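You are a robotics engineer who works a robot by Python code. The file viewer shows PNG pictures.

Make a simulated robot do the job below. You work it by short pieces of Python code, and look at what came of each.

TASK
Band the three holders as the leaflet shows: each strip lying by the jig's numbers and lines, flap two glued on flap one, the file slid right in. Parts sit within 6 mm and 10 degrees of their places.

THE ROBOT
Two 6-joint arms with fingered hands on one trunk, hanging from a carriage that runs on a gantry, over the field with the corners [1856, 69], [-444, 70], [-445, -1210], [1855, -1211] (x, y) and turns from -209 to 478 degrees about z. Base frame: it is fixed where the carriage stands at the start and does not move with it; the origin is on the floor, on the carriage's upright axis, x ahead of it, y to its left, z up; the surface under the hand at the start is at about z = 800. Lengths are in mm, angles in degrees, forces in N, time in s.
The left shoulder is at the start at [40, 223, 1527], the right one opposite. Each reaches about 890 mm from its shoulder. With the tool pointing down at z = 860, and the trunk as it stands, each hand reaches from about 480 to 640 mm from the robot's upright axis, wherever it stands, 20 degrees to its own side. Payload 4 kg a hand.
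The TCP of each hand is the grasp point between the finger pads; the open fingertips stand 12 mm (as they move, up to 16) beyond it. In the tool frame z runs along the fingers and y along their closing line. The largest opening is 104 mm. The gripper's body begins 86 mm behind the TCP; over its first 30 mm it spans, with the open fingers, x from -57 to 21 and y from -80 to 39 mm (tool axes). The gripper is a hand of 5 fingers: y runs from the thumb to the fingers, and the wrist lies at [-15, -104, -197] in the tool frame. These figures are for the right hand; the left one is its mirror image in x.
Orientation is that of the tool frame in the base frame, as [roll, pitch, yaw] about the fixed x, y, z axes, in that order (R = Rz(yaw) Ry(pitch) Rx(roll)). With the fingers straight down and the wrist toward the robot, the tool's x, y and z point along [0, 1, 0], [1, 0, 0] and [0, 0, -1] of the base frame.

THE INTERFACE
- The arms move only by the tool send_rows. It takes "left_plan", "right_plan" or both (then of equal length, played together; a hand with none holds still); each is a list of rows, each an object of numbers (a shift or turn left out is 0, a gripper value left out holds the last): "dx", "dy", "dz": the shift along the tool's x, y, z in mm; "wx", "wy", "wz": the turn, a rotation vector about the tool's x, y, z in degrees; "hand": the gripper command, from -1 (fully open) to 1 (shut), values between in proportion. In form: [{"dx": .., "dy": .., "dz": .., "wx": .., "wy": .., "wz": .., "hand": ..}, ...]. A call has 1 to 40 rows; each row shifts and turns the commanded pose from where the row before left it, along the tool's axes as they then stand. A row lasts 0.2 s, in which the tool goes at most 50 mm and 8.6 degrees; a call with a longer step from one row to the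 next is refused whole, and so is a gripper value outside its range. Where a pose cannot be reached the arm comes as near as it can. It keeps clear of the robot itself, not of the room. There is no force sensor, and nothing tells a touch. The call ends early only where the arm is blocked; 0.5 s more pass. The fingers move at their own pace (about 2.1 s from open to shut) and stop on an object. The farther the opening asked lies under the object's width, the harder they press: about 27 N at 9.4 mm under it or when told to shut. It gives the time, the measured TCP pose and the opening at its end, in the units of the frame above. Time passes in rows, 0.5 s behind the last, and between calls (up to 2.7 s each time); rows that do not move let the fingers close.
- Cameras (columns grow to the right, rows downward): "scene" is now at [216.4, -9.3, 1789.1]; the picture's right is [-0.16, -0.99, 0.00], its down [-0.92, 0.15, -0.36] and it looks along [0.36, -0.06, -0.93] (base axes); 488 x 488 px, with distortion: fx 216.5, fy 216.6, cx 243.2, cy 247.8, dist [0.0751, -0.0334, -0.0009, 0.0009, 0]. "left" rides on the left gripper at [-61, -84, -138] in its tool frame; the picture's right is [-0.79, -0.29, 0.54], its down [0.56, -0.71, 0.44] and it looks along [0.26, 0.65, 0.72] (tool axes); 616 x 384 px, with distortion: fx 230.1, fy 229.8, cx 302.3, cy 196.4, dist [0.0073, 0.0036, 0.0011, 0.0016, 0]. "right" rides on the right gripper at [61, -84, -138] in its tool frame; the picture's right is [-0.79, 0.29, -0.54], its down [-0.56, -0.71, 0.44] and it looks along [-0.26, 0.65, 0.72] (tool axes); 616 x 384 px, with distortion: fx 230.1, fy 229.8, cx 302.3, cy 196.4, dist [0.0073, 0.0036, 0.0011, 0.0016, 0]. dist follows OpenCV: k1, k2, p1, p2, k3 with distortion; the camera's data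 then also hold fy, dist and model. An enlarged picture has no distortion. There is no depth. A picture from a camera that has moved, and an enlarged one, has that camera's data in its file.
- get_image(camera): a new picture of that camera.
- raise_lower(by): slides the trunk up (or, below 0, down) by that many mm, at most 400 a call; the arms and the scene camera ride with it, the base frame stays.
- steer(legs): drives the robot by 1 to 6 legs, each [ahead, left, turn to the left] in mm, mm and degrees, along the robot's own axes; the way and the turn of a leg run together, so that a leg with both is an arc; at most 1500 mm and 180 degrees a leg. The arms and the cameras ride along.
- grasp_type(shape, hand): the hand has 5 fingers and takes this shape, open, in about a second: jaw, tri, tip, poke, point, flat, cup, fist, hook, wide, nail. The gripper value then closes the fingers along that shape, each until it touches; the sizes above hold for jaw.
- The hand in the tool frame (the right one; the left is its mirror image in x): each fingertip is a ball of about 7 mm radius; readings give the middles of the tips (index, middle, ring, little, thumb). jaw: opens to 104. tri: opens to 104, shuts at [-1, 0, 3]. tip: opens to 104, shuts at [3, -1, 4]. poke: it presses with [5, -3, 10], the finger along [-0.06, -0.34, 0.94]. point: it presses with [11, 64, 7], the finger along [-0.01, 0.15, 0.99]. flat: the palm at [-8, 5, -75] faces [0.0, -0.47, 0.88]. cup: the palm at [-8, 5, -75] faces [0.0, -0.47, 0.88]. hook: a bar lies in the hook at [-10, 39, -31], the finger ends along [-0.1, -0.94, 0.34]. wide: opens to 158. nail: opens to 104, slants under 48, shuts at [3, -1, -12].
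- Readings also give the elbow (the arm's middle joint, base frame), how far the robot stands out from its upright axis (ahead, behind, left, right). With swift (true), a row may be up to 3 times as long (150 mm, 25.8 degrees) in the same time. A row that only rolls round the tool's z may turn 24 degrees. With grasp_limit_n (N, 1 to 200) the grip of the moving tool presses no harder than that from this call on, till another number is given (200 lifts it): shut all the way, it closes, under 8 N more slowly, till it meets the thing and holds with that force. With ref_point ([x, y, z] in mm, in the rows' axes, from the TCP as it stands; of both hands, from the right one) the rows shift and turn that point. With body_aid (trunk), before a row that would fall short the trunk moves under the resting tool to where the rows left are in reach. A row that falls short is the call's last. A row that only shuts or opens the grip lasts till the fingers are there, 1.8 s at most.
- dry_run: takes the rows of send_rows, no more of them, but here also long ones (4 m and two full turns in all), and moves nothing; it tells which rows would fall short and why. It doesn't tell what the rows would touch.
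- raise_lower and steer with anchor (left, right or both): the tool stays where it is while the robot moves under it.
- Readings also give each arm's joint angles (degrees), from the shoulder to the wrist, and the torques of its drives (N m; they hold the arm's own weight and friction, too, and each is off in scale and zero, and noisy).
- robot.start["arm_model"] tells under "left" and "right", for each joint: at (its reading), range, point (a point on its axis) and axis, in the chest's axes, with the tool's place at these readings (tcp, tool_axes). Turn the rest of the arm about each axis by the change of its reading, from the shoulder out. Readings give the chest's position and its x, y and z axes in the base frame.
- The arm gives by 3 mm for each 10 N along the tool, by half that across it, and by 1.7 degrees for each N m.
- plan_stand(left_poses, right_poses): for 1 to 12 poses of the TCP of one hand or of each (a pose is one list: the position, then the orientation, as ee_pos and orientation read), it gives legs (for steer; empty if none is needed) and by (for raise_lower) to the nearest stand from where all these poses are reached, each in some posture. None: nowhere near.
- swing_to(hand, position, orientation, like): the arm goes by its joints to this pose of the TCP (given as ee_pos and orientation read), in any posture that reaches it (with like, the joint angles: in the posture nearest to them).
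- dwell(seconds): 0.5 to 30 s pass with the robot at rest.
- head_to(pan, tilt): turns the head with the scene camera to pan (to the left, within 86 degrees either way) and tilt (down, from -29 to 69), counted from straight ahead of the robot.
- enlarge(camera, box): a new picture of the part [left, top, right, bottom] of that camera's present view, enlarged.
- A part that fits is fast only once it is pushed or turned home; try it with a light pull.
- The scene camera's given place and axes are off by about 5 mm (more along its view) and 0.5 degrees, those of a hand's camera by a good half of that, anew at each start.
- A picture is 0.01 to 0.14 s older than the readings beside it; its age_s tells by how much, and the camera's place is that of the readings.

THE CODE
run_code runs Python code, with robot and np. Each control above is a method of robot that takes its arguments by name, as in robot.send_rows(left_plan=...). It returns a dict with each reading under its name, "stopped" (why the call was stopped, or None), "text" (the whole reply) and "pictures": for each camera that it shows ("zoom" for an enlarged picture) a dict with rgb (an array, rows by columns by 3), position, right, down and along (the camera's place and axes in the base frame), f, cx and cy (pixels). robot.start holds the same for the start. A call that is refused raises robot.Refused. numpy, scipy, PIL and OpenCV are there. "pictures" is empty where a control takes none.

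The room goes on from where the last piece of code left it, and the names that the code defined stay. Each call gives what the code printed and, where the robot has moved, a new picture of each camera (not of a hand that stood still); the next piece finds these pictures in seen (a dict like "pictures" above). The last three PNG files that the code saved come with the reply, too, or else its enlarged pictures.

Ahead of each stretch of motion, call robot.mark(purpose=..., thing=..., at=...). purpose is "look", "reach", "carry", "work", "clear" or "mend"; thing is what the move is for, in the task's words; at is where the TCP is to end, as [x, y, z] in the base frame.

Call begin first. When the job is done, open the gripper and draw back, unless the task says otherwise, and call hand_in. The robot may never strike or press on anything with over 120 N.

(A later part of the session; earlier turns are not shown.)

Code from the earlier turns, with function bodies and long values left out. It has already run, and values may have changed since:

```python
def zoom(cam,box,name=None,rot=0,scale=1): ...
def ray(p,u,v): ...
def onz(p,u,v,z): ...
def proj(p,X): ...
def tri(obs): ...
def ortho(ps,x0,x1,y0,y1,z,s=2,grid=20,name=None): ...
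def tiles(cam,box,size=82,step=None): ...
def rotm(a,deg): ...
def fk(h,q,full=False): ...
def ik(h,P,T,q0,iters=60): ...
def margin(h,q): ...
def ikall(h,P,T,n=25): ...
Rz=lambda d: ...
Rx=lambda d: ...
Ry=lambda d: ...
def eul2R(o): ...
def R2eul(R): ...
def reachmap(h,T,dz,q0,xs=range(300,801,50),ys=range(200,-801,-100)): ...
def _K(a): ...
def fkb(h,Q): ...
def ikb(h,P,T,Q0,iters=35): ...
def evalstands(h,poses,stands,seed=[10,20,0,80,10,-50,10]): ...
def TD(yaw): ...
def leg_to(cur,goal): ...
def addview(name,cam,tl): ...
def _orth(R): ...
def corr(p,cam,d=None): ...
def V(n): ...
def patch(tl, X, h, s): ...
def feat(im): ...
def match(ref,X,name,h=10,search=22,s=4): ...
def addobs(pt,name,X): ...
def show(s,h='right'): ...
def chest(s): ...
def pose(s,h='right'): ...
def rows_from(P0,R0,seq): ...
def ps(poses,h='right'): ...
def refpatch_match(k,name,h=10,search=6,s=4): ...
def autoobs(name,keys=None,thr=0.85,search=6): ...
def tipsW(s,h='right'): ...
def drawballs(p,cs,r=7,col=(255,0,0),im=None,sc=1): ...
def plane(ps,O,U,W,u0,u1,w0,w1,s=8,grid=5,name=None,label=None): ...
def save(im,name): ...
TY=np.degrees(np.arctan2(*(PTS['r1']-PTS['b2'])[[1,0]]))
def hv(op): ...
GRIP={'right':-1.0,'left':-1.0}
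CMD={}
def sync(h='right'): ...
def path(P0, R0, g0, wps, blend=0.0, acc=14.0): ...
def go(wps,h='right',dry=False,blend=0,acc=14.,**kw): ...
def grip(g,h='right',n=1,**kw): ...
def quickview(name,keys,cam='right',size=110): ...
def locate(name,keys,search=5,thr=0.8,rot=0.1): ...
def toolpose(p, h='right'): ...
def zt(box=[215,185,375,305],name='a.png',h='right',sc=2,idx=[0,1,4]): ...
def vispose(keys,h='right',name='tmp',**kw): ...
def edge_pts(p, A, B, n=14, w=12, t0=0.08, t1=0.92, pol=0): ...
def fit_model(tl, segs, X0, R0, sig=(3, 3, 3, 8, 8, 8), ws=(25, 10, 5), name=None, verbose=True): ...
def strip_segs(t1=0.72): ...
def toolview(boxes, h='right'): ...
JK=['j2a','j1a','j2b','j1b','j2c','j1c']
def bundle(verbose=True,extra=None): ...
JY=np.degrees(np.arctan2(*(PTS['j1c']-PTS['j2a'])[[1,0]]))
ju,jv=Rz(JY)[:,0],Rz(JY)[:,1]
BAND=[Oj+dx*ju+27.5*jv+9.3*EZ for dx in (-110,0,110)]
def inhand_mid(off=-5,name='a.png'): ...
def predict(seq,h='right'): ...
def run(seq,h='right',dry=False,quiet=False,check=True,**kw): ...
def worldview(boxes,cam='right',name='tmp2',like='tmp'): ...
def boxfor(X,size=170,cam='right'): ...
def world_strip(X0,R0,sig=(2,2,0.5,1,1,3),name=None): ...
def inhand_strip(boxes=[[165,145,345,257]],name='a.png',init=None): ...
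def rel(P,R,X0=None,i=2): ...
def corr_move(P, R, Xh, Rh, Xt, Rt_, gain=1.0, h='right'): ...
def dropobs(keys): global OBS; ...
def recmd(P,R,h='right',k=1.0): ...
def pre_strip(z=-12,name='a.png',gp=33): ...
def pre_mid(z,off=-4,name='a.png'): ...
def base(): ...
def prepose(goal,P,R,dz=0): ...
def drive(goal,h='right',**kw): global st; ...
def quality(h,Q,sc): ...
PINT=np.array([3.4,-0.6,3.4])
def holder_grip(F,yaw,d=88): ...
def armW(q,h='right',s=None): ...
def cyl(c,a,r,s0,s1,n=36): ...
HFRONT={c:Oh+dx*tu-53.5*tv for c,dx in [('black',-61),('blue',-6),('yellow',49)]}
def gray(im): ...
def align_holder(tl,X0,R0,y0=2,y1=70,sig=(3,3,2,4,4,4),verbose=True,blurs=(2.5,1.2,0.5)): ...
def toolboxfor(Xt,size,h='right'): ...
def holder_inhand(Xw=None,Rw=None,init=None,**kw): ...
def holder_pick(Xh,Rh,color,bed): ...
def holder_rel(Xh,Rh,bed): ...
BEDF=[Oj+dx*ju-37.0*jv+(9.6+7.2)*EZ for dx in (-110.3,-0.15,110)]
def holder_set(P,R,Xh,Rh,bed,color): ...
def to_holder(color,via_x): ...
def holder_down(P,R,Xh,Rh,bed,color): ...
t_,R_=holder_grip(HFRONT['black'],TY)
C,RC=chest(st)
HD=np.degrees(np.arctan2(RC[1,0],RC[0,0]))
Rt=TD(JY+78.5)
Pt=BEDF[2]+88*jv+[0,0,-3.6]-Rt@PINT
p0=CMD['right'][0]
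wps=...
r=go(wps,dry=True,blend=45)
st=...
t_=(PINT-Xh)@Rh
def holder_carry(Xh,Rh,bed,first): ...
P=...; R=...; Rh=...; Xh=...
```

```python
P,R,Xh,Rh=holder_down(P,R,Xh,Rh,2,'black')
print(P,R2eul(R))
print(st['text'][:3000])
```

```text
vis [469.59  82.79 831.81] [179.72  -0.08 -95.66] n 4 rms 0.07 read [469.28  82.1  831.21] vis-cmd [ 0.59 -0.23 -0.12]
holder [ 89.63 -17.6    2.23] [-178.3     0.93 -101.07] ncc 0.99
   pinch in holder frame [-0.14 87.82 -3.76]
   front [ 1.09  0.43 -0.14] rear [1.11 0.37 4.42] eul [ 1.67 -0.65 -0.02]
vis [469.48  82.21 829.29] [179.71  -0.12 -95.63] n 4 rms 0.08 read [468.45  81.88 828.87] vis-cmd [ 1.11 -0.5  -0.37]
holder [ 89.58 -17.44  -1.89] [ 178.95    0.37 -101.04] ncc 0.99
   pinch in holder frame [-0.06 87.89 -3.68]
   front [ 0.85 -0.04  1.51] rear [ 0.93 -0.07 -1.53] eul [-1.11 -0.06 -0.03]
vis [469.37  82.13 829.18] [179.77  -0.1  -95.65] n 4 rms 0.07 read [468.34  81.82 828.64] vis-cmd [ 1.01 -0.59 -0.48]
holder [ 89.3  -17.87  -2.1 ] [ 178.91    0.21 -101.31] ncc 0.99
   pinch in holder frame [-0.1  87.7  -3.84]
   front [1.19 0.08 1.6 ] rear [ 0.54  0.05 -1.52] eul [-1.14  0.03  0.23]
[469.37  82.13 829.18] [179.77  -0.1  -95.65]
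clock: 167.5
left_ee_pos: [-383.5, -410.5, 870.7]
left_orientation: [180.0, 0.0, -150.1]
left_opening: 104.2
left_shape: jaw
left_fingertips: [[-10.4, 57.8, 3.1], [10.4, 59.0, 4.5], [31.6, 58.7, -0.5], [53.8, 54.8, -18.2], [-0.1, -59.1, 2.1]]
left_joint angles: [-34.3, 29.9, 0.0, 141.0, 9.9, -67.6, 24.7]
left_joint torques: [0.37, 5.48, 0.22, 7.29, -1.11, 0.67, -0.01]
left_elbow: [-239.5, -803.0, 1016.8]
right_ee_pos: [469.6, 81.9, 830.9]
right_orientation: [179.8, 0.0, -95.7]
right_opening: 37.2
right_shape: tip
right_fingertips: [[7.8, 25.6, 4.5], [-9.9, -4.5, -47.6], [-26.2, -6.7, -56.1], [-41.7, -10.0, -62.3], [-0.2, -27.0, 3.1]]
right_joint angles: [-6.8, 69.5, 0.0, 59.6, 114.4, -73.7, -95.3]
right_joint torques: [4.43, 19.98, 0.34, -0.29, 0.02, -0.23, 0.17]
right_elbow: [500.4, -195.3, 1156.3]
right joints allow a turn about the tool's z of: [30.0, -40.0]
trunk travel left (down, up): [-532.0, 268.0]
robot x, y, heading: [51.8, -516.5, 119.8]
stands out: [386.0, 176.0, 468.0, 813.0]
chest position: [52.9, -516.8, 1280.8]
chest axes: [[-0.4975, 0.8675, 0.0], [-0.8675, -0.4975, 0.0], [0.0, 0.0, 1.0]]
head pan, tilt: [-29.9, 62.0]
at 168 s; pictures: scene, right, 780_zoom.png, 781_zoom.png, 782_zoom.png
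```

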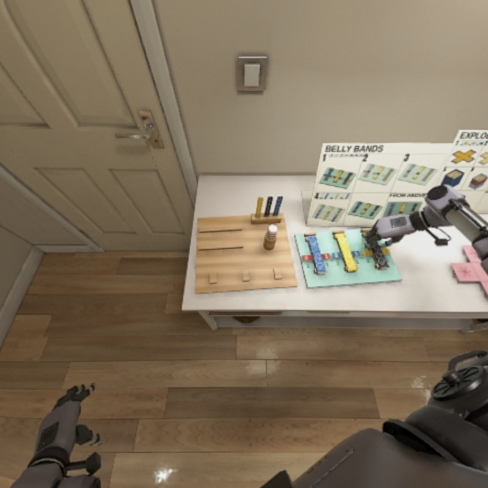

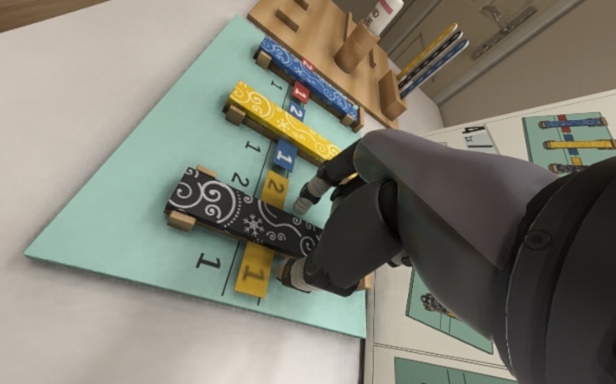

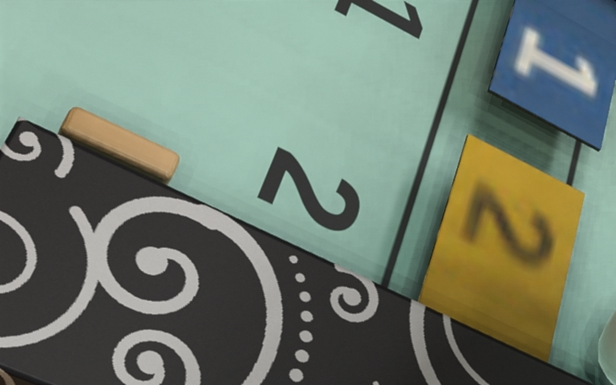

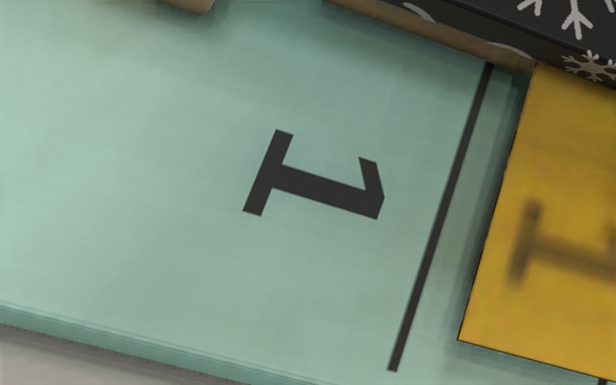

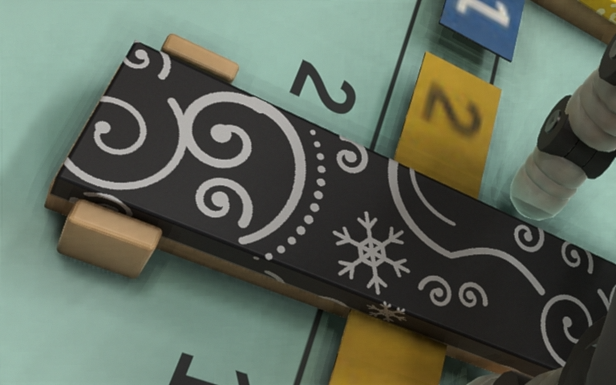

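```python
import inspect
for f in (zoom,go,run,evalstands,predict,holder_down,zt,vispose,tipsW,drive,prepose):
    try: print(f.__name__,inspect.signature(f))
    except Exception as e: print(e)
zoom('scene',[310,135,391,216],'lf1')
zoom('scene',[360,140,441,221],'lf2')
zoom('scene',[305,180,386,240],'lf3')
```

```text
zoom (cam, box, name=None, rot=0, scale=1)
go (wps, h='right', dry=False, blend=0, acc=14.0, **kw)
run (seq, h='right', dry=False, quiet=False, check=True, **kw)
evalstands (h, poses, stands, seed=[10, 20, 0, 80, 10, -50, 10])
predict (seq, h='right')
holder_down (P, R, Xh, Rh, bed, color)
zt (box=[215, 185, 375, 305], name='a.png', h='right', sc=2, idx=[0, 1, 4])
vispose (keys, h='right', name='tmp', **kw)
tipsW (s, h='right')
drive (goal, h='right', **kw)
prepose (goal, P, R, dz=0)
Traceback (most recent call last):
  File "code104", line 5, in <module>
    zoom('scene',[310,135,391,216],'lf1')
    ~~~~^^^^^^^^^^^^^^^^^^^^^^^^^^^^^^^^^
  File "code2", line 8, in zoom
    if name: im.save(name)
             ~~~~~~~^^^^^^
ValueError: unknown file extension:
at 168 s; pictures: 784_zoom.png
```

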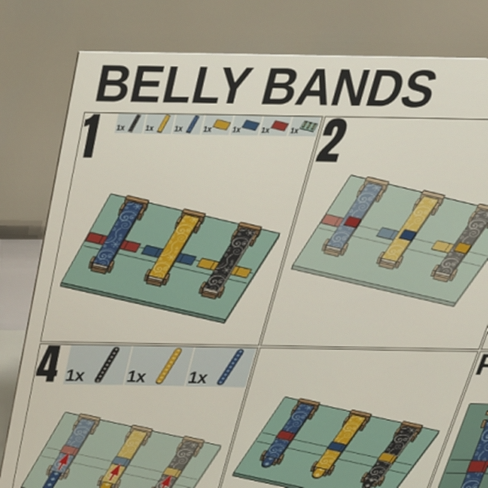

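```python
zoom('scene',[360,140,441,221],'lf2.png',scale=2)
zoom('scene',[305,180,386,240],'lf3.png',scale=2)
zoom('scene',[235,190,415,300],'lf4.png',scale=2)
```

```text
at 168 s; pictures: lf2.png, lf3.png, lf4.png
```

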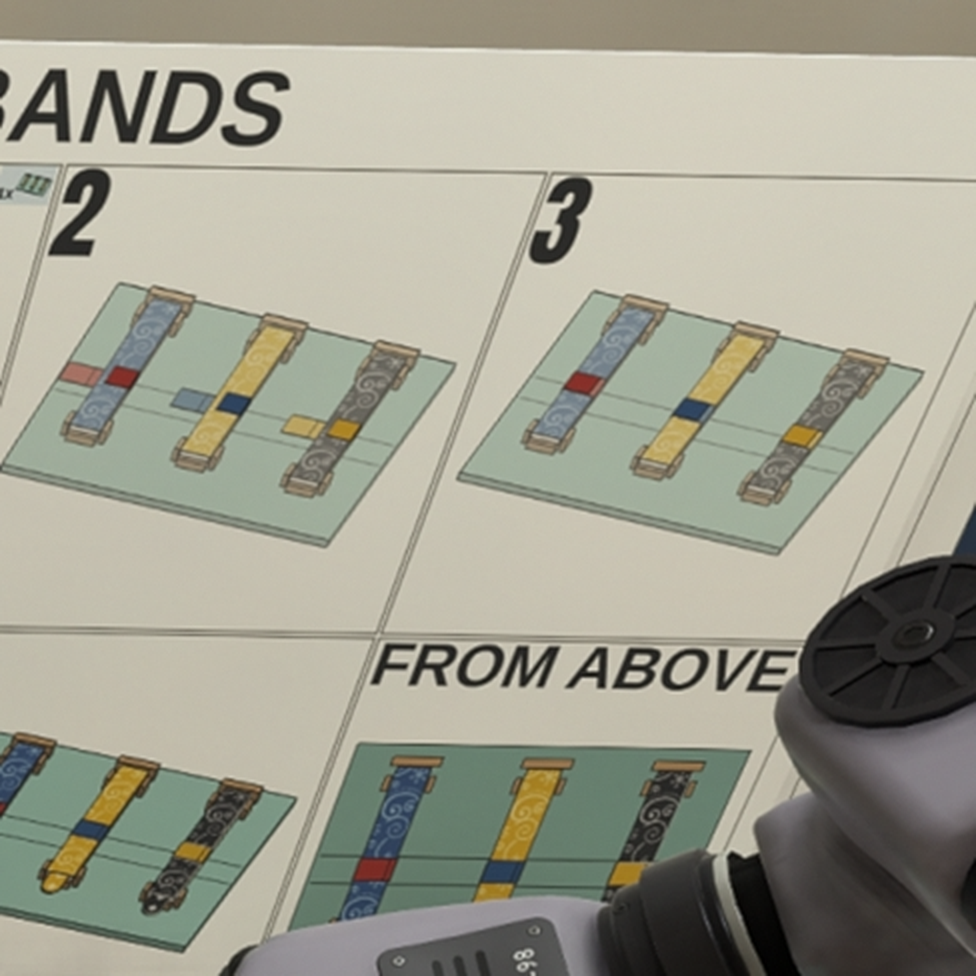

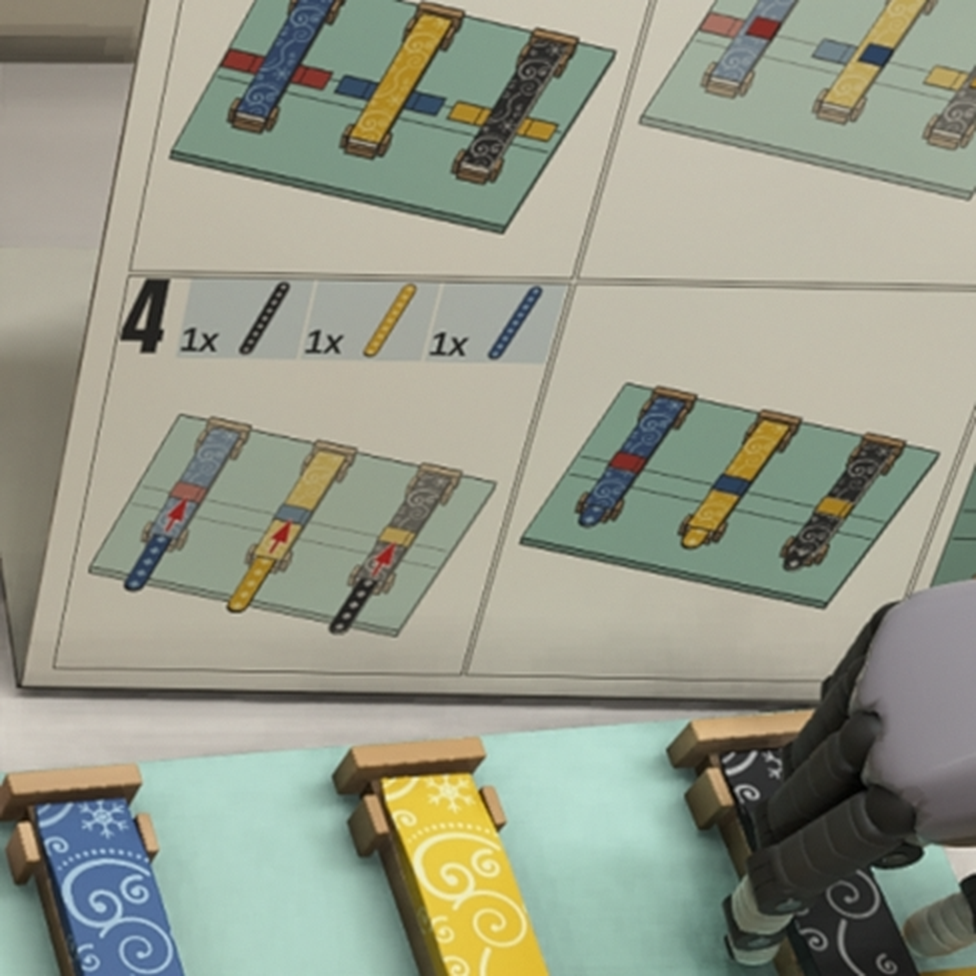

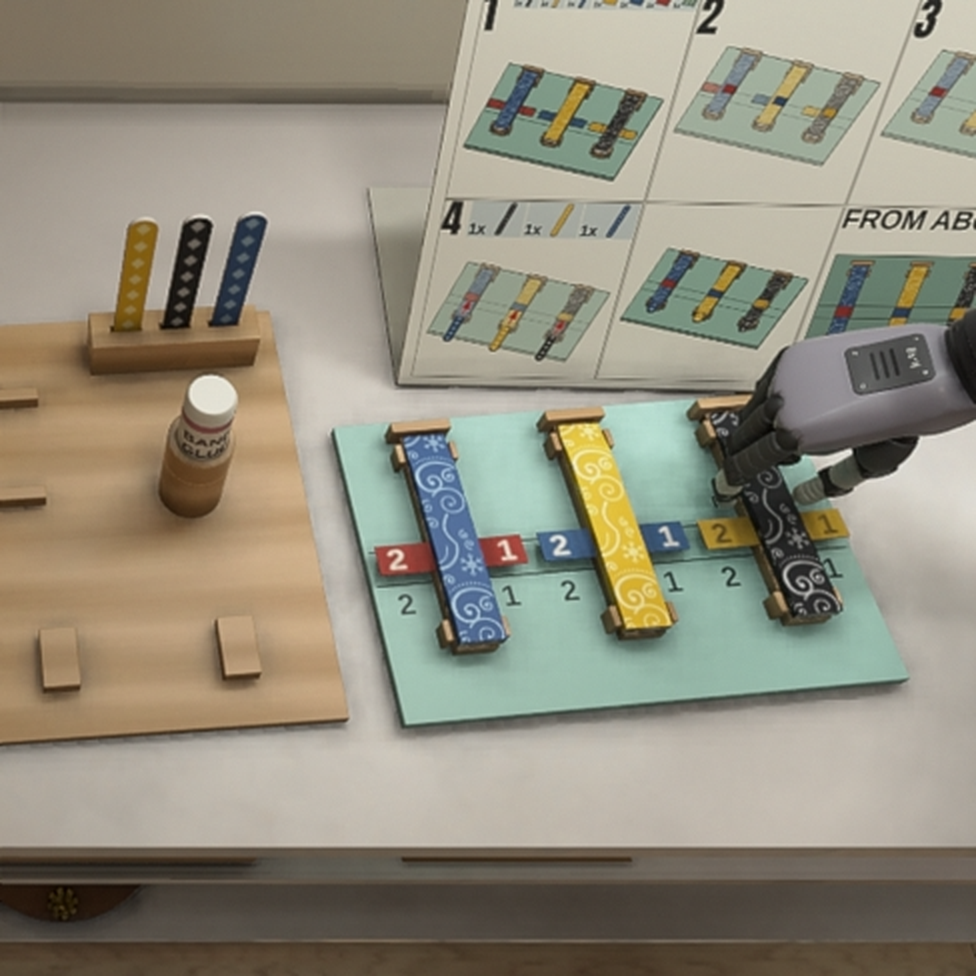

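```python
print(BAND, ju, jv, base())
print(TD(0))
Rf=TD(JY-11)
poses=[(BAND[i]+ju*s+np.array([0,0,dz]),Rf) for i in range(3) for s,dz in ((42,0),(-42,0))]
try:
    r=evalstands('right',poses,[tuple(base()[:3])])
    print(r)
except Exception as e:
    import traceback; traceback.print_exc()
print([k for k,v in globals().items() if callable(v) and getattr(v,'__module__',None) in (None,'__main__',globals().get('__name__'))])
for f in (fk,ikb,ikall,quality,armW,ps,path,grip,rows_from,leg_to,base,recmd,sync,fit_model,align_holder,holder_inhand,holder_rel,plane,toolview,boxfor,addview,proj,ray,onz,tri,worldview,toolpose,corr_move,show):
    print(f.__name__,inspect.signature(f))
```

```text
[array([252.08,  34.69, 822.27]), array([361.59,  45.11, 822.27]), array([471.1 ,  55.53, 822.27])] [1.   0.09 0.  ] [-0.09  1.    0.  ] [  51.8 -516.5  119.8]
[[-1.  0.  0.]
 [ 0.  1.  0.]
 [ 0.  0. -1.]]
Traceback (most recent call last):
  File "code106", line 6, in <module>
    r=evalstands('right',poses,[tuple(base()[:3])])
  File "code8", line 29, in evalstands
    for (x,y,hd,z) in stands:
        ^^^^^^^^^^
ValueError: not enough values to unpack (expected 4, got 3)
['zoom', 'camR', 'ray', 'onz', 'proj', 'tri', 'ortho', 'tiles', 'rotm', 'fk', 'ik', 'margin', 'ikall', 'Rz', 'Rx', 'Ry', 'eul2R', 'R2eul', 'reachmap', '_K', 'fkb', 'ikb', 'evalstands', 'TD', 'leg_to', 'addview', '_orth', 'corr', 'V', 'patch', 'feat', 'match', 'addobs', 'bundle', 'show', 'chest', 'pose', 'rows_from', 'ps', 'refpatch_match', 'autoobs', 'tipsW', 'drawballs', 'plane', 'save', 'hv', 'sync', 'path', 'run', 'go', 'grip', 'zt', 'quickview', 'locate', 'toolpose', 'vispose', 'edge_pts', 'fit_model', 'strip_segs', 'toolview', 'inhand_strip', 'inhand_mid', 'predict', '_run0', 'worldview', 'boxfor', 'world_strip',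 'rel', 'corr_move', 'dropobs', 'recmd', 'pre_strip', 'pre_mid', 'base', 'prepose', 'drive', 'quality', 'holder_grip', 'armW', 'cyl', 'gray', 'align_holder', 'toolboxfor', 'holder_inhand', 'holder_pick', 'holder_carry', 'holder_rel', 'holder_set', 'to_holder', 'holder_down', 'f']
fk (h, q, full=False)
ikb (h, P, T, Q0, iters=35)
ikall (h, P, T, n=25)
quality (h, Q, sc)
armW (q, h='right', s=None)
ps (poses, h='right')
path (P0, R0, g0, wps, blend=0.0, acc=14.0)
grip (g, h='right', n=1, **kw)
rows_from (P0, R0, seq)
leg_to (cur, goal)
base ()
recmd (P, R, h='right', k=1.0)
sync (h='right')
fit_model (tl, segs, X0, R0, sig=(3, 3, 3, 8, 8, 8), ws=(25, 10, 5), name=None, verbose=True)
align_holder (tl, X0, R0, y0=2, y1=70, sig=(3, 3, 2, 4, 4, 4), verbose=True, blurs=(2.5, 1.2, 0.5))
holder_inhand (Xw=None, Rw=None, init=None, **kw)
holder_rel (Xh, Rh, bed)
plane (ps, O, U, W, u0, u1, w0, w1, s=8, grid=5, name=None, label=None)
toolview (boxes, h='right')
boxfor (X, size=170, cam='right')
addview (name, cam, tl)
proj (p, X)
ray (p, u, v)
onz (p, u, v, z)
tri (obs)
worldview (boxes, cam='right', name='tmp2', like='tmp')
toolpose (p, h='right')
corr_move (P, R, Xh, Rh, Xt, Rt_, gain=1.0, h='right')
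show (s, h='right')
at 168 s; pictures: none, as the robot has not moved
```

```python
import time
t=time.time()
b=base()
r=evalstands('right',poses,[(b[0],b[1],b[2],1280.8),(100,-450,90,1280.8)])
print(time.time()-t)
for x in r: print(x)
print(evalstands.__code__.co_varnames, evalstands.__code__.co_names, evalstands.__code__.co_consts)
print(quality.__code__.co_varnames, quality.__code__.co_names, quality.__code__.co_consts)
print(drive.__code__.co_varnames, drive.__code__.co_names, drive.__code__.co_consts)
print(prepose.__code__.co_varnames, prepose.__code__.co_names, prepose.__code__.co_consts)
print(robot.start['arm_model']['right'])
```

```text
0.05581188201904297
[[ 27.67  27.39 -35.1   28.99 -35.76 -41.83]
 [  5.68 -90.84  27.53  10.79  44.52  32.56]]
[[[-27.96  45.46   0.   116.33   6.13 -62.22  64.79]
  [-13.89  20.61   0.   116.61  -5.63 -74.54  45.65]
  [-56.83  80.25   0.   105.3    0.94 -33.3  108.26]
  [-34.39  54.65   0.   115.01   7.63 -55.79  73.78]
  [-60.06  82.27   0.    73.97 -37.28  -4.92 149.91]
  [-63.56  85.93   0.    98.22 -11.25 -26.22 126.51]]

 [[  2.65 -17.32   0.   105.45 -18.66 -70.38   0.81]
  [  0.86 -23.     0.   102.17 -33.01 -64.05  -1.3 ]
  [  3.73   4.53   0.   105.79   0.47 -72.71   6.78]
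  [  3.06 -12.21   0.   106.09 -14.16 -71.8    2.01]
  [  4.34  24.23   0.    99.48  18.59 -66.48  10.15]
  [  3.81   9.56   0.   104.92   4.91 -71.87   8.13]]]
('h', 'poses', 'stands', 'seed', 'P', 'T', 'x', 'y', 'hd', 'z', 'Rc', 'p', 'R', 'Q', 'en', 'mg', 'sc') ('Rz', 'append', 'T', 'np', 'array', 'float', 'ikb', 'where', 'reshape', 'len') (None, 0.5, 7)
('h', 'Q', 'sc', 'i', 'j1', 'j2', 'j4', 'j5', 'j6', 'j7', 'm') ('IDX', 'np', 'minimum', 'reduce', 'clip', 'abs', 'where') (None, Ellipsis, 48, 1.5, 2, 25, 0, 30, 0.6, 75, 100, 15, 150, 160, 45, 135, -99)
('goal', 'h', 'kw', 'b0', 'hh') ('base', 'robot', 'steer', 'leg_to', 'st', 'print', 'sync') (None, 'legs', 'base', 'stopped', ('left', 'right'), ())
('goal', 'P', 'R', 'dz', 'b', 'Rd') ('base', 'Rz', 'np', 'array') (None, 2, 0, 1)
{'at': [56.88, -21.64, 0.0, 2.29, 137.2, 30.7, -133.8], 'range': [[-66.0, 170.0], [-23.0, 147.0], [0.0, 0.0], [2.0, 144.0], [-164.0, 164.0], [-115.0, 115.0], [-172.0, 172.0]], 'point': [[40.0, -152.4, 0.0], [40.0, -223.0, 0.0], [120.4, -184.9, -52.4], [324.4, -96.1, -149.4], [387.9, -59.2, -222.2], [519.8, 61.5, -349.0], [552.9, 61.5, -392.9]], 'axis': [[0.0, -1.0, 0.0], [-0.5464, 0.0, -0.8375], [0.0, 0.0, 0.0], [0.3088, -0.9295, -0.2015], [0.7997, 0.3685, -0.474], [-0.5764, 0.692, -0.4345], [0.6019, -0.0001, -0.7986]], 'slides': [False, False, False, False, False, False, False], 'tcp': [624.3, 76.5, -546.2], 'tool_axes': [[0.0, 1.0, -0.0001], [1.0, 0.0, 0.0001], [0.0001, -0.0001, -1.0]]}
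at 168 s; pictures: none, as the robot has not moved
```

```python
Z=np.array([0,0,1.])
Rf=TD(JY-11)
poses=[(BAND[i]+ju*s+Z*dz,Rf) for i in range(3) for s,dz in ((42,0),(0,40),(-42,0))]
stands=[(x,y,hd,z) for x in range(-50,351,50) for y in range(-560,-359,40) for hd in (70,80,90,100,110,120) for z in (1280.8,1330)]
t=time.time()
sc,Q=evalstands('right',poses,stands)
qu=quality('right',Q,sc)
print(time.time()-t)
for name,idx in (('all',slice(0,9)),('flap1',[0,1,3,4,6,7])):
    m=qu[:,idx].min(1)
    print(name)
    for k in np.argsort(-m)[:12]: print(stands[k],m[k].round(1),Q[k,0].round(),Q[k,6].round())
sc0,Q0=evalstands('right',poses,[(b[0],b[1],b[2],1280.8)])
print(quality('right',Q0,sc0)); print(Q0.round())
```

```text
4.262281656265259
all
(-50, -520, 100, 1280.8) 16.8 [  1.  26.   0. 101.  13. -66.  22.] [  5.  51.   0.  73.  49. -47.   4.]
(-50, -480, 100, 1330) 16.5 [ -7.  25.   0. 101.  10. -58.  24.] [ -3.  50.   0.  74.  49. -40.   5.]
(0, -560, 110, 1330) 14.6 [ -4.  28.   0.  94.   9. -58.  33.] [ -5.  52.   0.  70.  47. -36.  15.]
(-50, -440, 100, 1330) 13.0 [-15.  27.   0. 107.   9. -57.  28.] [-16.  55.   0.  82.  48. -33.  15.]
(50, -560, 110, 1280.8) 12.8 [ -0.  23.   0. 103.   5. -70.  32.] [-13.  57.   0.  86.  38. -42.  33.]
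(50, -560, 110, 1330) 12.4 [ -0.  20.   0.  95.   2. -61.  31.] [ -7.  49.   0.  77.  36. -40.  24.]
(-50, -520, 100, 1330) 10.3 [  1.  23.   0.  93.  11. -59.  20.] [ 10.  45.   0.  63.  48. -44.  -4.]
(-50, -480, 100, 1280.8) 10.1 [ -7.  29.   0. 109.  13. -66.  27.] [ -9.  58.   0.  83.  50. -41.  14.]
(50, -520, 110, 1330) 9.8 [ -7.  20.   0. 102.   0. -62.  34.] [-19.  54.   0.  86.  32. -36.  36.]
(0, -520, 110, 1330) 9.6 [-12.  30.   0. 102.   7. -58.  38.] [-20.  58.   0.  79.  43. -30.  28.]
(-50, -560, 100, 1280.8) 8.7 [  9.  24.   0.  93.  13. -66.  18.] [ 19.  45.   0.  61.  45. -51.  -6.]
(150, -560, 120, 1330) 7.5 [ -5.  17.   0. 100.  -7. -66.  43.] [-28.  55.   0.  91.  19. -38.  61.]
flap1
(50, -560, 110, 1330) 19.6 [ -0.  20.   0.  95.   2. -61.  31.] [ -7.  49.   0.  77.  36. -40.  24.]
(0, -520, 100, 1280.8) 17.7 [  3.  17.   0. 103.   5. -70.  20.] [  2.  47.   0.  82.  40. -50.  12.]
(-50, -480, 100, 1330) 17.3 [ -7.  25.   0. 101.  10. -58.  24.] [ -3.  50.   0.  74.  49. -40.   5.]
(0, -480, 100, 1280.8) 16.9 [ -4.  18.   0. 110.   5. -71.  22.] [-10.  54.   0.  90.  40. -45.  23.]
(-50, -520, 100, 1280.8) 16.8 [  1.  26.   0. 101.  13. -66.  22.] [  5.  51.   0.  73.  49. -47.   4.]
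(50, -520, 110, 1330) 16.6 [ -7.  20.   0. 102.   0. -62.  34.] [-19.  54.   0.  86.  32. -36.  36.]
(0, -520, 100, 1330) 16.0 [  2.  15.   0.  95.   3. -62.  19.] [  6.  42.   0.  73.  38. -46.   6.]
(0, -480, 100, 1330) 15.7 [ -5.  15.   0. 102.   3. -62.  21.] [ -6.  46.   0.  82.  38. -43.  14.]
(0, -560, 100, 1280.8) 15.5 [ 10.  16.   0.  94.   5. -69.  17.] [ 14.  42.   0.  71.  38. -53.   4.]
(0, -440, 100, 1330) 15.0 [-12.  16.   0. 109.   2. -62.  23.] [-17.  51.   0.  89.  37. -37.  24.]
(150, -560, 120, 1330) 14.7 [ -5.  17.   0. 100.  -7. -66.  43.] [-28.  55.   0.  91.  19. -38.  61.]
(0, -560, 110, 1330) 14.6 [ -4.  28.   0.  94.   9. -58.  33.] [ -5.  52.   0.  70.  47. -36.  15.]
[[ 17.04  11.54  18.39 -99.   -99.    10.61 -99.   -99.   -99.  ]]
[[[-28.  45.   0. 116.   6. -62.  65.]
  [-21.  39.   0. 123.   5. -75.  58.]
  [-14.  21.   0. 117.  -6. -75.  46.]
  [-57.  80.   0. 105.   1. -33. 108.]
  [-54.  85.   0. 116.   7. -44. 106.]
  [-34.  55.   0. 115.   8. -56.  74.]
  [-60.  82.   0.  74. -37.  -5. 150.]
  [-57.  83.   0.  99.  10. -29. 102.]
  [-64.  86.   0.  98. -11. -26. 127.]]]
at 168 s; pictures: none, as the robot has not moved
```

```python
goal=(-15,-520,100)
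P0,R0=CMD['right'][0],CMD['right'][1]
print(P0,R2eul(R0))
wps=[dict(p=P0+Z*28,R=R0,v=14),dict(p=np.array([425,85,885.]),R=TD(55),v=25,w=8)]
seq=path(P0,R0,GRIP['right'],wps,blend=12) if False else None
r=go(wps,dry=True,blend=12)
print(r if not isinstance(r,dict) else r.get('text'))
```

```text
[468.36  82.72 829.66] [179.73  -0.35 -95.47]
q min [ -56.   71.    0.   61.  117.  -73. -109.    0.] max [ -8. 105.   0.  75. 164. -35. -82.  98.]
7 rows; right hand would fall short: row 5, 6, 7 (row 5: joint 4 at its end (1 is at the shoulder); short by 9.0 mm and 6.0 degrees; the last pose is in reach with the trunk moved by 50.0 mm; with body_aid the robot looks for a place from which the rows are in reach)
right fingertips at the last pose, as now bent (base frame): [[399.0, 92.0, 880.0], [434.0, 90.0, 933.0], [446.0, 101.0, 941.0], [457.0, 112.0, 947.0], [448.0, 68.0, 882.0]]
right hand would fall short: row 5, 6, 7 (row 5: joint 4 at its end (1 is at the shoulder); short by 9.0 mm and 6.0 degrees; the last pose is in reach with the trunk moved by 50.0 mm; with body_aid the robot looks for a place from which the rows are in reach)
right fingertips at the last pose, as now bent (base frame): [[399.0, 92.0, 880.0], [434.0, 90.0, 933.0], [446.0, 101.0, 941.0], [457.0, 112.0, 947.0], [448.0, 68.0, 882.0]]
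at 168 s; pictures: scene
```

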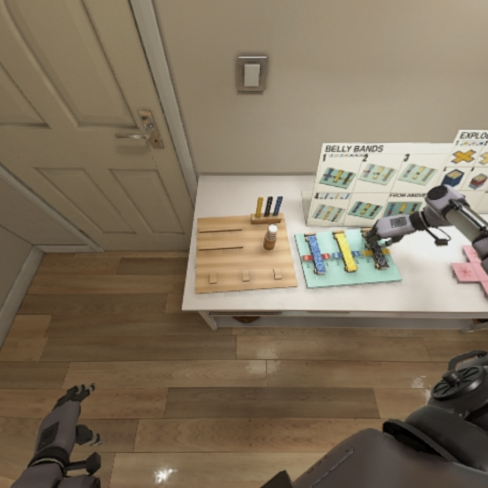

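```python
from scipy.spatial.transform import Rotation as Rot, Slerp
def simpath(h,stand,poses,seed):
    out=[];q=list(seed)
    for P_,R_ in poses:
        sc,Q=evalstands(h,[(P_,R_)],[stand],seed=q)
        q=list(Q[0,0]); out.append(np.r_[Q[0,0],sc[0,0]])
    return np.array(out)
def interp(Pa,Ra,Pb,Rb,n=10):
    s=Slerp([0,1],Rot.from_matrix([Ra,Rb]))
    return [(Pa+(Pb-Pa)*t,s(t).as_matrix()) for t in np.linspace(0,1,n)]
def ride(goal,P_,R_,dz=0):
    b=base(); Rd=Rz(goal[2]-b[2])
    return Rd@(P_-np.array([b[0],b[1],0]))+np.array([goal[0],goal[1],dz]), Rd@R_
q0=st['right_joint angles']
for goal in [(30,-560,110),(0,-540,106),(-20,-510,103)]:
    Pa,Ra=ride(goal,P0,R0,50)
    Pb=BAND[2]+ju*42+Z*35
    o=simpath('right',(*goal,1330.8),interp(Pa,Ra,Pb,Rf),q0)
    print(goal,Pa); print(o.round())
    sc,Q=evalstands('right',poses,[(*goal,1330.8)]); print(quality('right',Q,sc))
```

```text
(30, -560, 110) [542.48 -40.43 879.66]
[[ -6.  69.   0.  59. 113. -75. -95.  40.]
 [ -9.  70.   0.  62. 116. -67. -88.  48.]
 [-13.  72.   0.  65. 118. -58. -80.  46.]
 [-17.  73.   0.  69. 118. -49. -70.  46.]
 [-19.  73.   0.  73. 114. -41. -58.  47.]
 [-21.  73.   0.  77. 104. -34. -41.  45.]
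 [-21.  70.   0.  80.  87. -30. -21.  45.]
 [-19.  66.   0.  82.  69. -31.  -0.  47.]
 [-16.  61.   0.  82.  54. -34.  15.  50.]
 [-11.  56.   0.  81.  41. -40.  27.  55.]]
[[31.03 30.44 17.16 26.82 33.53 30.45 17.69 21.18 25.14]]
(0, -540, 106) [547.47 -57.44 879.66]
[[ -6.  69.   0.  59. 113. -75. -95.  40.]
 [ -8.  70.   0.  62. 115. -67. -88.  48.]
 [-11.  71.   0.  65. 116. -59. -79.  48.]
 [-14.  71.   0.  68. 114. -51. -70.  50.]
 [-16.  71.   0.  72. 110. -44. -58.  50.]
 [-16.  70.   0.  76. 100. -38. -43.  50.]
 [-16.  67.   0.  79.  86. -35. -25.  50.]
 [-14.  63.   0.  80.  71. -35.  -8.  52.]
 [-10.  58.   0.  80.  56. -38.   7.  56.]
 [ -6.  54.   0.  79.  44. -42.  18.  60.]]
[[31.45 29.67 16.08 26.41 33.4  30.67 16.18 23.29 24.52]]
(-20, -510, 103) [551.98 -56.76 879.66]
[[ -6.  69.   0.  59. 113. -75. -95.  40.]
 [ -9.  70.   0.  62. 115. -67. -88.  48.]
 [-11.  71.   0.  65. 116. -59. -80.  48.]
 [-14.  71.   0.  69. 115. -52. -70.  49.]
 [-16.  71.   0.  73. 110. -44. -59.  50.]
 [-17.  70.   0.  76. 101. -39. -44.  49.]
 [-16.  67.   0.  79.  88. -35. -27.  50.]
 [-14.  63.   0.  81.  72. -35. -10.  52.]
 [-11.  59.   0.  81.  58. -38.   4.  55.]
 [ -7.  54.   0.  81.  46. -41.  16.  59.]]
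[[33.53 28.77 14.59 28.04 34.27 32.64 17.46 22.77 26.06]]
at 168 s; pictures: none, as the robot has not moved
```

```python
robot.mark(purpose='clear',thing='black holder',at=[469,82,880])
st=robot.raise_lower(by=50); sync('right'); sync('left')
Rf=TD(JY-10.5)@Rx(-1.7)
PT=np.array([3.6,-0.6,3.6])   # middle between the two balls, tool frame
def ballpose(X,R_=None):
    R_=Rf if R_ is None else R_
    return X-R_@PT
def jp(i,x,z,y=0.0):  # point by strip i: x across, z above base frame
    p=BAND[i]+ju*x+jv*y; p=p.copy(); p[2]=z; return p
SOFF=[(-0.7,1.2),(-0.1,1.5),(-0.9,0.9)]
tgt=ballpose(jp(2,41+SOFF[2][0],842,SOFF[2][1]))
robot.mark(purpose='reach',thing='flap one of the yellow strip',at=[float(v) for v in tgt.round()])
drive((30,-560,110))
print(base(),CMD['right'][0],st['chest position'])
go([dict(p=tgt+np.array([0,0,22]),R=Rf,g=hv(34),v=30,w=12),dict(p=tgt,R=Rf,v=15)],dry=True,blend=10)
```

```text
base [  29.5 -560.8  110.4] None
[  29.5 -560.8  110.4] [540.5 -39.  880.1] [32.4, -560.4, 1327.2]
q min [-27.  55.   0.  62.  40. -68. -91.   0.] max [-11.  77.   0.  85. 123. -24.  32.   0.]
10 rows; every row is in reach
right fingertips at the last pose, as now bent (base frame): [[509.0, 88.0, 841.0], [524.0, 56.0, 892.0], [540.0, 50.0, 901.0], [555.0, 46.0, 907.0], [512.0, 33.0, 841.0]]
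at 170 s; pictures: scene, right, left
```

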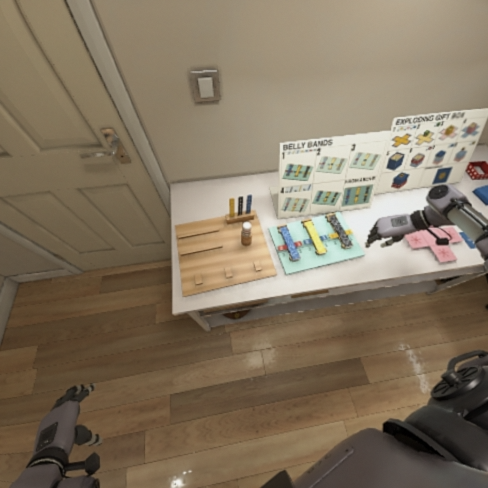

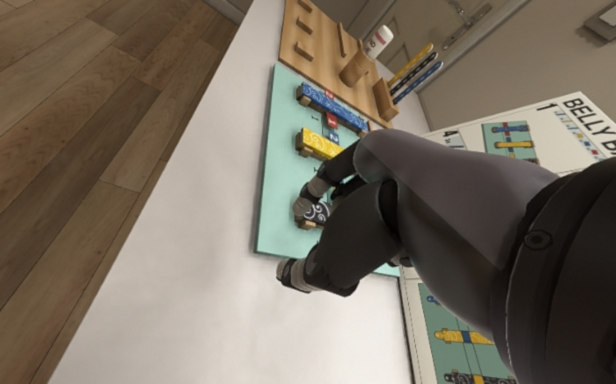

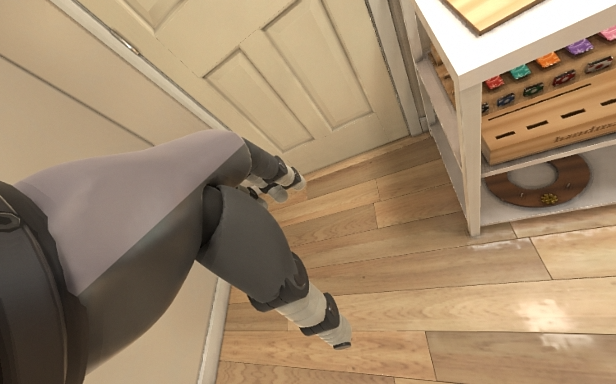

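```python
go([dict(p=tgt+np.array([0,0,22]),R=Rf,g=hv(34),v=30,w=12),dict(p=tgt,R=Rf,v=15)],blend=10)
print(JK)
try:
    P,R=vispose(JK)
    print(P,R2eul(R),tgt)
except Exception as e:
    import traceback; traceback.print_exc()
zt(box=[150,130,450,340],name='a.png')
```

```text
Traceback (most recent call last):
  File "code112", line 1, in <module>
    go([dict(p=tgt+np.array([0,0,22]),R=Rf,g=hv(34),v=30,w=12),dict(p=tgt,R=Rf,v=15)],blend=10)
    ~~^^^^^^^^^^^^^^^^^^^^^^^^^^^^^^^^^^^^^^^^^^^^^^^^^^^^^^^^^^^^^^^^^^^^^^^^^^^^^^^^^^^^^^^^^
  File "code26", line 45, in go
    return run(path(*CMD[h],GRIP[h],wps,blend,acc),h,dry,**kw)
  File "code51", line 13, in run
    return _run0(seq,h,dry,quiet,**kw)
  File "code26", line 37, in run
    st=robot.send_rows(**{h+'_plan':rows_from(*CMD[h],part)},**kw)
Refused: row 2 steps farther than a row can; nothing moved
at 170 s; pictures: scene
```

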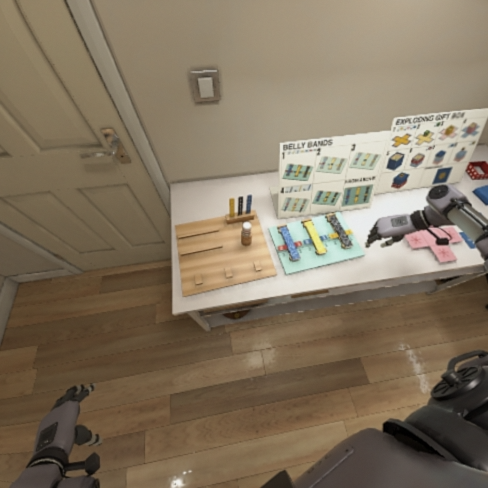

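```python
go([dict(p=tgt+np.array([0,0,22]),R=Rf,g=hv(34),v=30,w=8),dict(p=tgt,R=Rf,v=15)],blend=10)
print(JK)
try:
    P,R=vispose(JK)
    print(P,R2eul(R),tgt)
except Exception as e:
    import traceback; traceback.print_exc()
zt(box=[150,130,450,340],name='a.png')
```

```text
stopped: None | t 173.1 | pos [513.6, 61.0, 844.3] ori [178.5, -0.1, 174.8] open 32.4 tip
   q [-11.7, 55.3, 0.0, 80.0, 40.0, -36.8, 27.6] chest [32.5, -560.4, 1327.2] tips [[7.6, 22.6, 5.4], [-10.0, -3.4, -46.7], [-26.2, -6.7, -56.1], [-41.7, -10.0, -62.3], [-0.2, -24.9, 2.9]]
   rows 13 meas-cmd [-0.96  0.6  -1.32] rot [-0.19  0.12 -0.13]
['j2a', 'j1a', 'j2b', 'j1b', 'j2c', 'j1c']
vis [513.07  60.29 845.  ] [178.63  -0.1  174.7 ] n 3 rms 0.01 read [514.28  59.33 843.01] vis-cmd [-1.49 -0.11 -0.62]
[513.07  60.29 845.  ] [178.63  -0.1  174.7 ] [514.56  60.4  845.62]
at 173 s; pictures: scene, right, a.png
```

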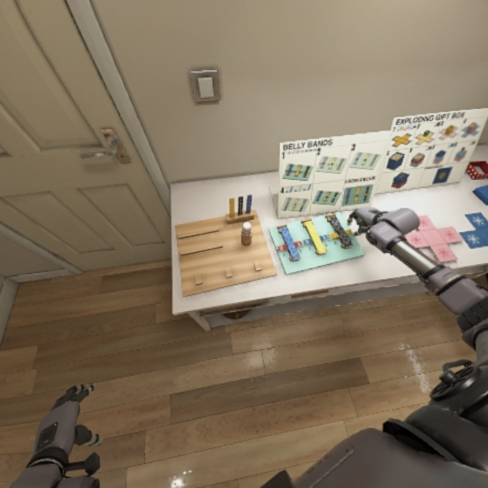

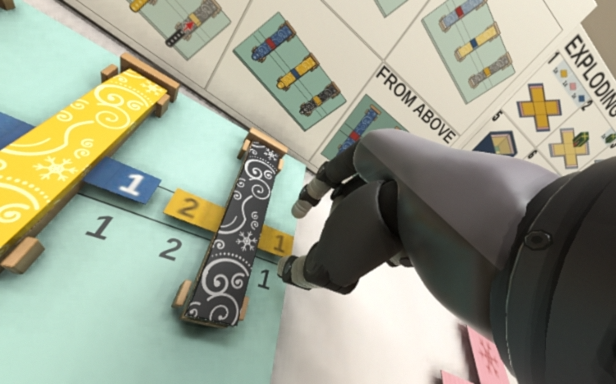

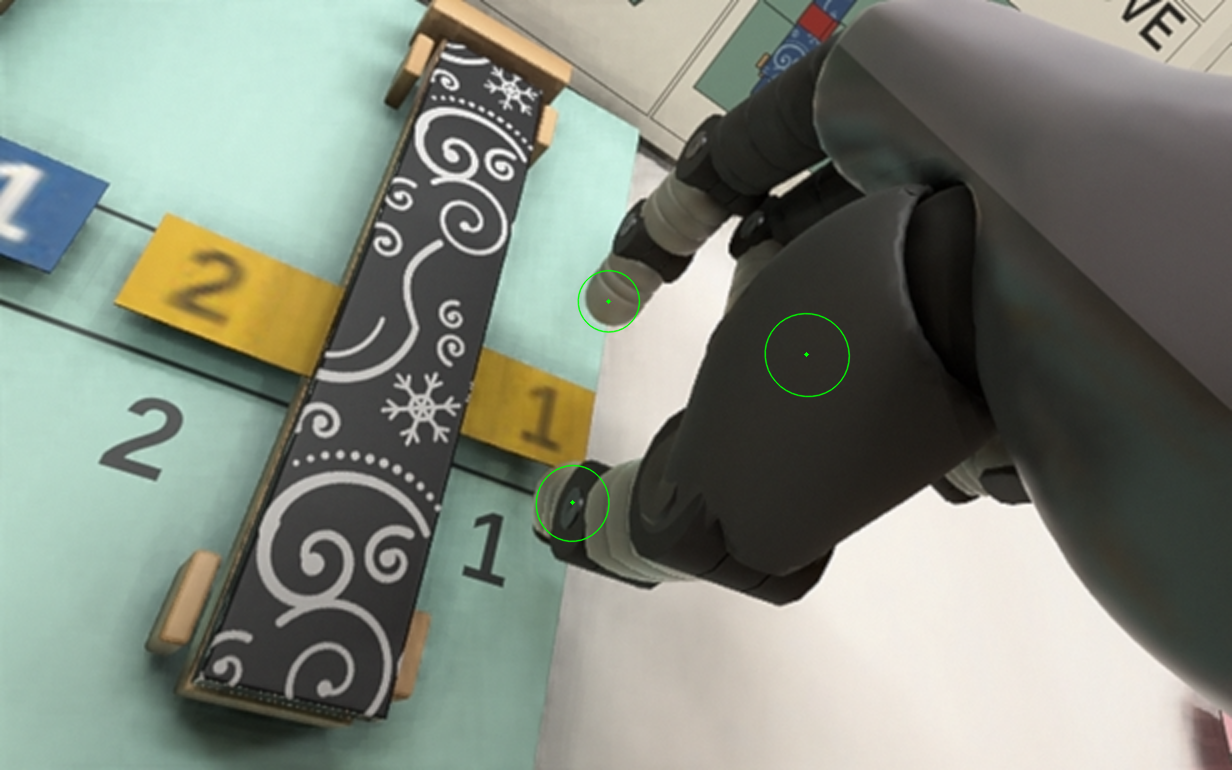

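```python
try:
    tl=worldview([[170,170,310,280]])
    print(type(tl))
    im=plane(tl,jp(2,0,822.6),ju,jv,-60,60,-30,30,s=9,grid=5,name='a.png')
except Exception as e:
    import traceback; traceback.print_exc()
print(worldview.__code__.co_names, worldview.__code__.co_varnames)
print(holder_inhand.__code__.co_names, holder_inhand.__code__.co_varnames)
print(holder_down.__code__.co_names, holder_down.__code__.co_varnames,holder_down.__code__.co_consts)
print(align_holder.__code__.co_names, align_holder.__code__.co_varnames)
```

```text
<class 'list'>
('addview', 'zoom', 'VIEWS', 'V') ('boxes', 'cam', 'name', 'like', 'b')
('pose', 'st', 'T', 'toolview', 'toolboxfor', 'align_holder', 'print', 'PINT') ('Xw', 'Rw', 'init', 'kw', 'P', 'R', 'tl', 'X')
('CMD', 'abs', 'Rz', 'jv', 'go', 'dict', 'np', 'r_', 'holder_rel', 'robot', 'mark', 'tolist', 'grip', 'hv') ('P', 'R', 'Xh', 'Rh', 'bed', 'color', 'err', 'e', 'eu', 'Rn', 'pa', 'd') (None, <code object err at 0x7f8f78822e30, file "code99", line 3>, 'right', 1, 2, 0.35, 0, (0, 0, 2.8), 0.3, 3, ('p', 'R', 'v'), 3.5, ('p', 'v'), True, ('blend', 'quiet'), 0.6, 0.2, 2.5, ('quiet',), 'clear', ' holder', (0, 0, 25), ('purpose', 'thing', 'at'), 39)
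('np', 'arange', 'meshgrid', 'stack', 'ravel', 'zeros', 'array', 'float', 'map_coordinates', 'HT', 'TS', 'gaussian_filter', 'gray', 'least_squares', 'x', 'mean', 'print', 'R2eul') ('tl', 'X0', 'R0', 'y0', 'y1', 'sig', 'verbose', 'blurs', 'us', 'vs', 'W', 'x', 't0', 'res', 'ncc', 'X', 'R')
at 173 s; pictures: a.png
```

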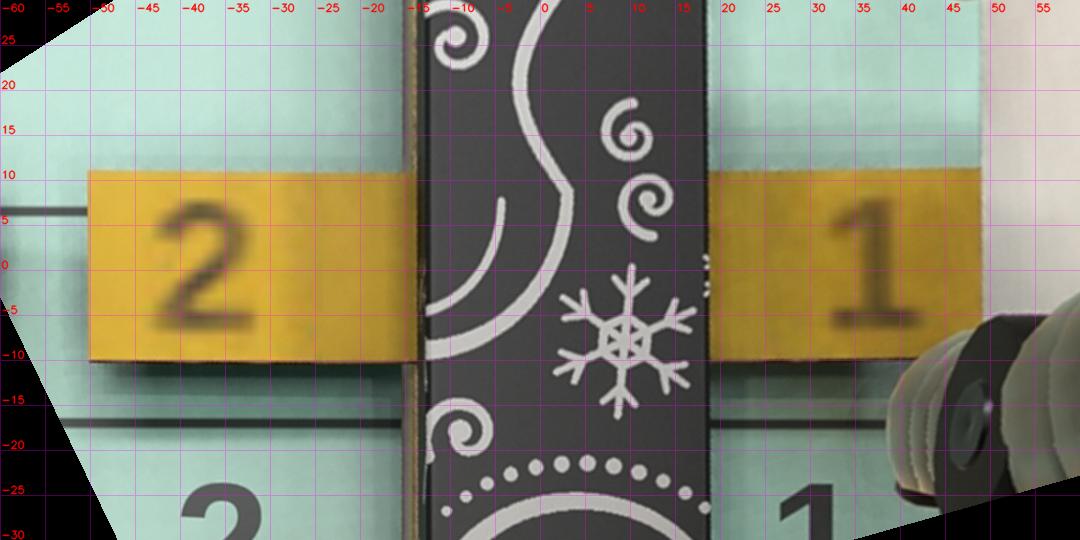

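```python
def goto_vis(Xball,P,v=12,R_=None,g=None,via=[],**kw):
    # move so that the middle of the balls gets to Xball, using the last visual offset
    R_=Rf if R_ is None else R_
    off=P-CMD['right'][0]
    w=[dict(p=ballpose(x,R_)-off,R=R_,v=v) for x in via]+[dict(p=ballpose(Xball,R_)-off,R=R_,v=v)]
    if g is not None: w[-1]['g']=g
    return go(w,**kw)
def ballrel(i,P,R):
    T=np.array(st['right_fingertips'])
    out=[]
    for k in (0,4):
        X=P+R@T[k]; d=X-BAND[i]; out.append([d@ju,d@jv,X[2]])
    return np.array(out)
goto_vis(jp(2,40,820.8,0.6),P)
P,R=vispose(JK)
print(ballrel(2,P,R), st['right_joint torques'])
zt(box=[170,150,390,310],name='a.png')
Xh,Rh=holder_inhand(BEDF[2]+np.array([0.8,0,1.5]),Rz(JY)@Rx(-1.1))
holder_rel(Xh,Rh,2)
```

```text
stopped: None | t 174.0 | pos [514.8, 58.6, 824.8] ori [178.5, -0.1, 174.9] open 32.4 tip
   q [-9.2, 52.1, 0.0, 76.3, 39.7, -35.9, 23.5] chest [32.5, -560.4, 1327.2] tips [[7.6, 22.6, 5.4], [-10.0, -3.4, -46.7], [-26.2, -6.7, -56.1], [-41.7, -10.0, -62.3], [-0.2, -24.9, 2.9]]
   rows 2 meas-cmd [-1.18 -1.6  -0.24] rot [-0.19  0.12 -0.03]
vis [515.51  59.1  824.03] [178.51  -0.19 174.76] n 2 rms 0.00 read [514.49  59.18 824.34] vis-cmd [-0.47 -1.1  -1.  ]
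[[ 41.28  23.09 819.25]
 [ 40.14 -25.08 820.48]] [5.04, 15.67, 0.26, 1.84, -1.08, 0.46, 0.15]
holder [ 30.87 -70.42  -8.63] [177.68  -0.28 169.26] ncc 0.94
   pinch in holder frame [40.06 63.91 -9.26]
vis [515.51  59.1  824.03] [178.51  -0.19 174.76] n 2 rms 0.00 read [514.49  59.18 824.34] vis-cmd [-0.47 -1.1  -1.  ]
holder [ 30.88 -70.44  -8.72] [177.63  -0.33 169.26] ncc 0.94
   pinch in holder frame [40.08 63.93 -9.26]
   front [1.15 0.14 1.24] rear [ 0.93  0.12 -1.12] eul [-0.86  0.23  0.08]
at 174 s; pictures: scene, right, a.png
```

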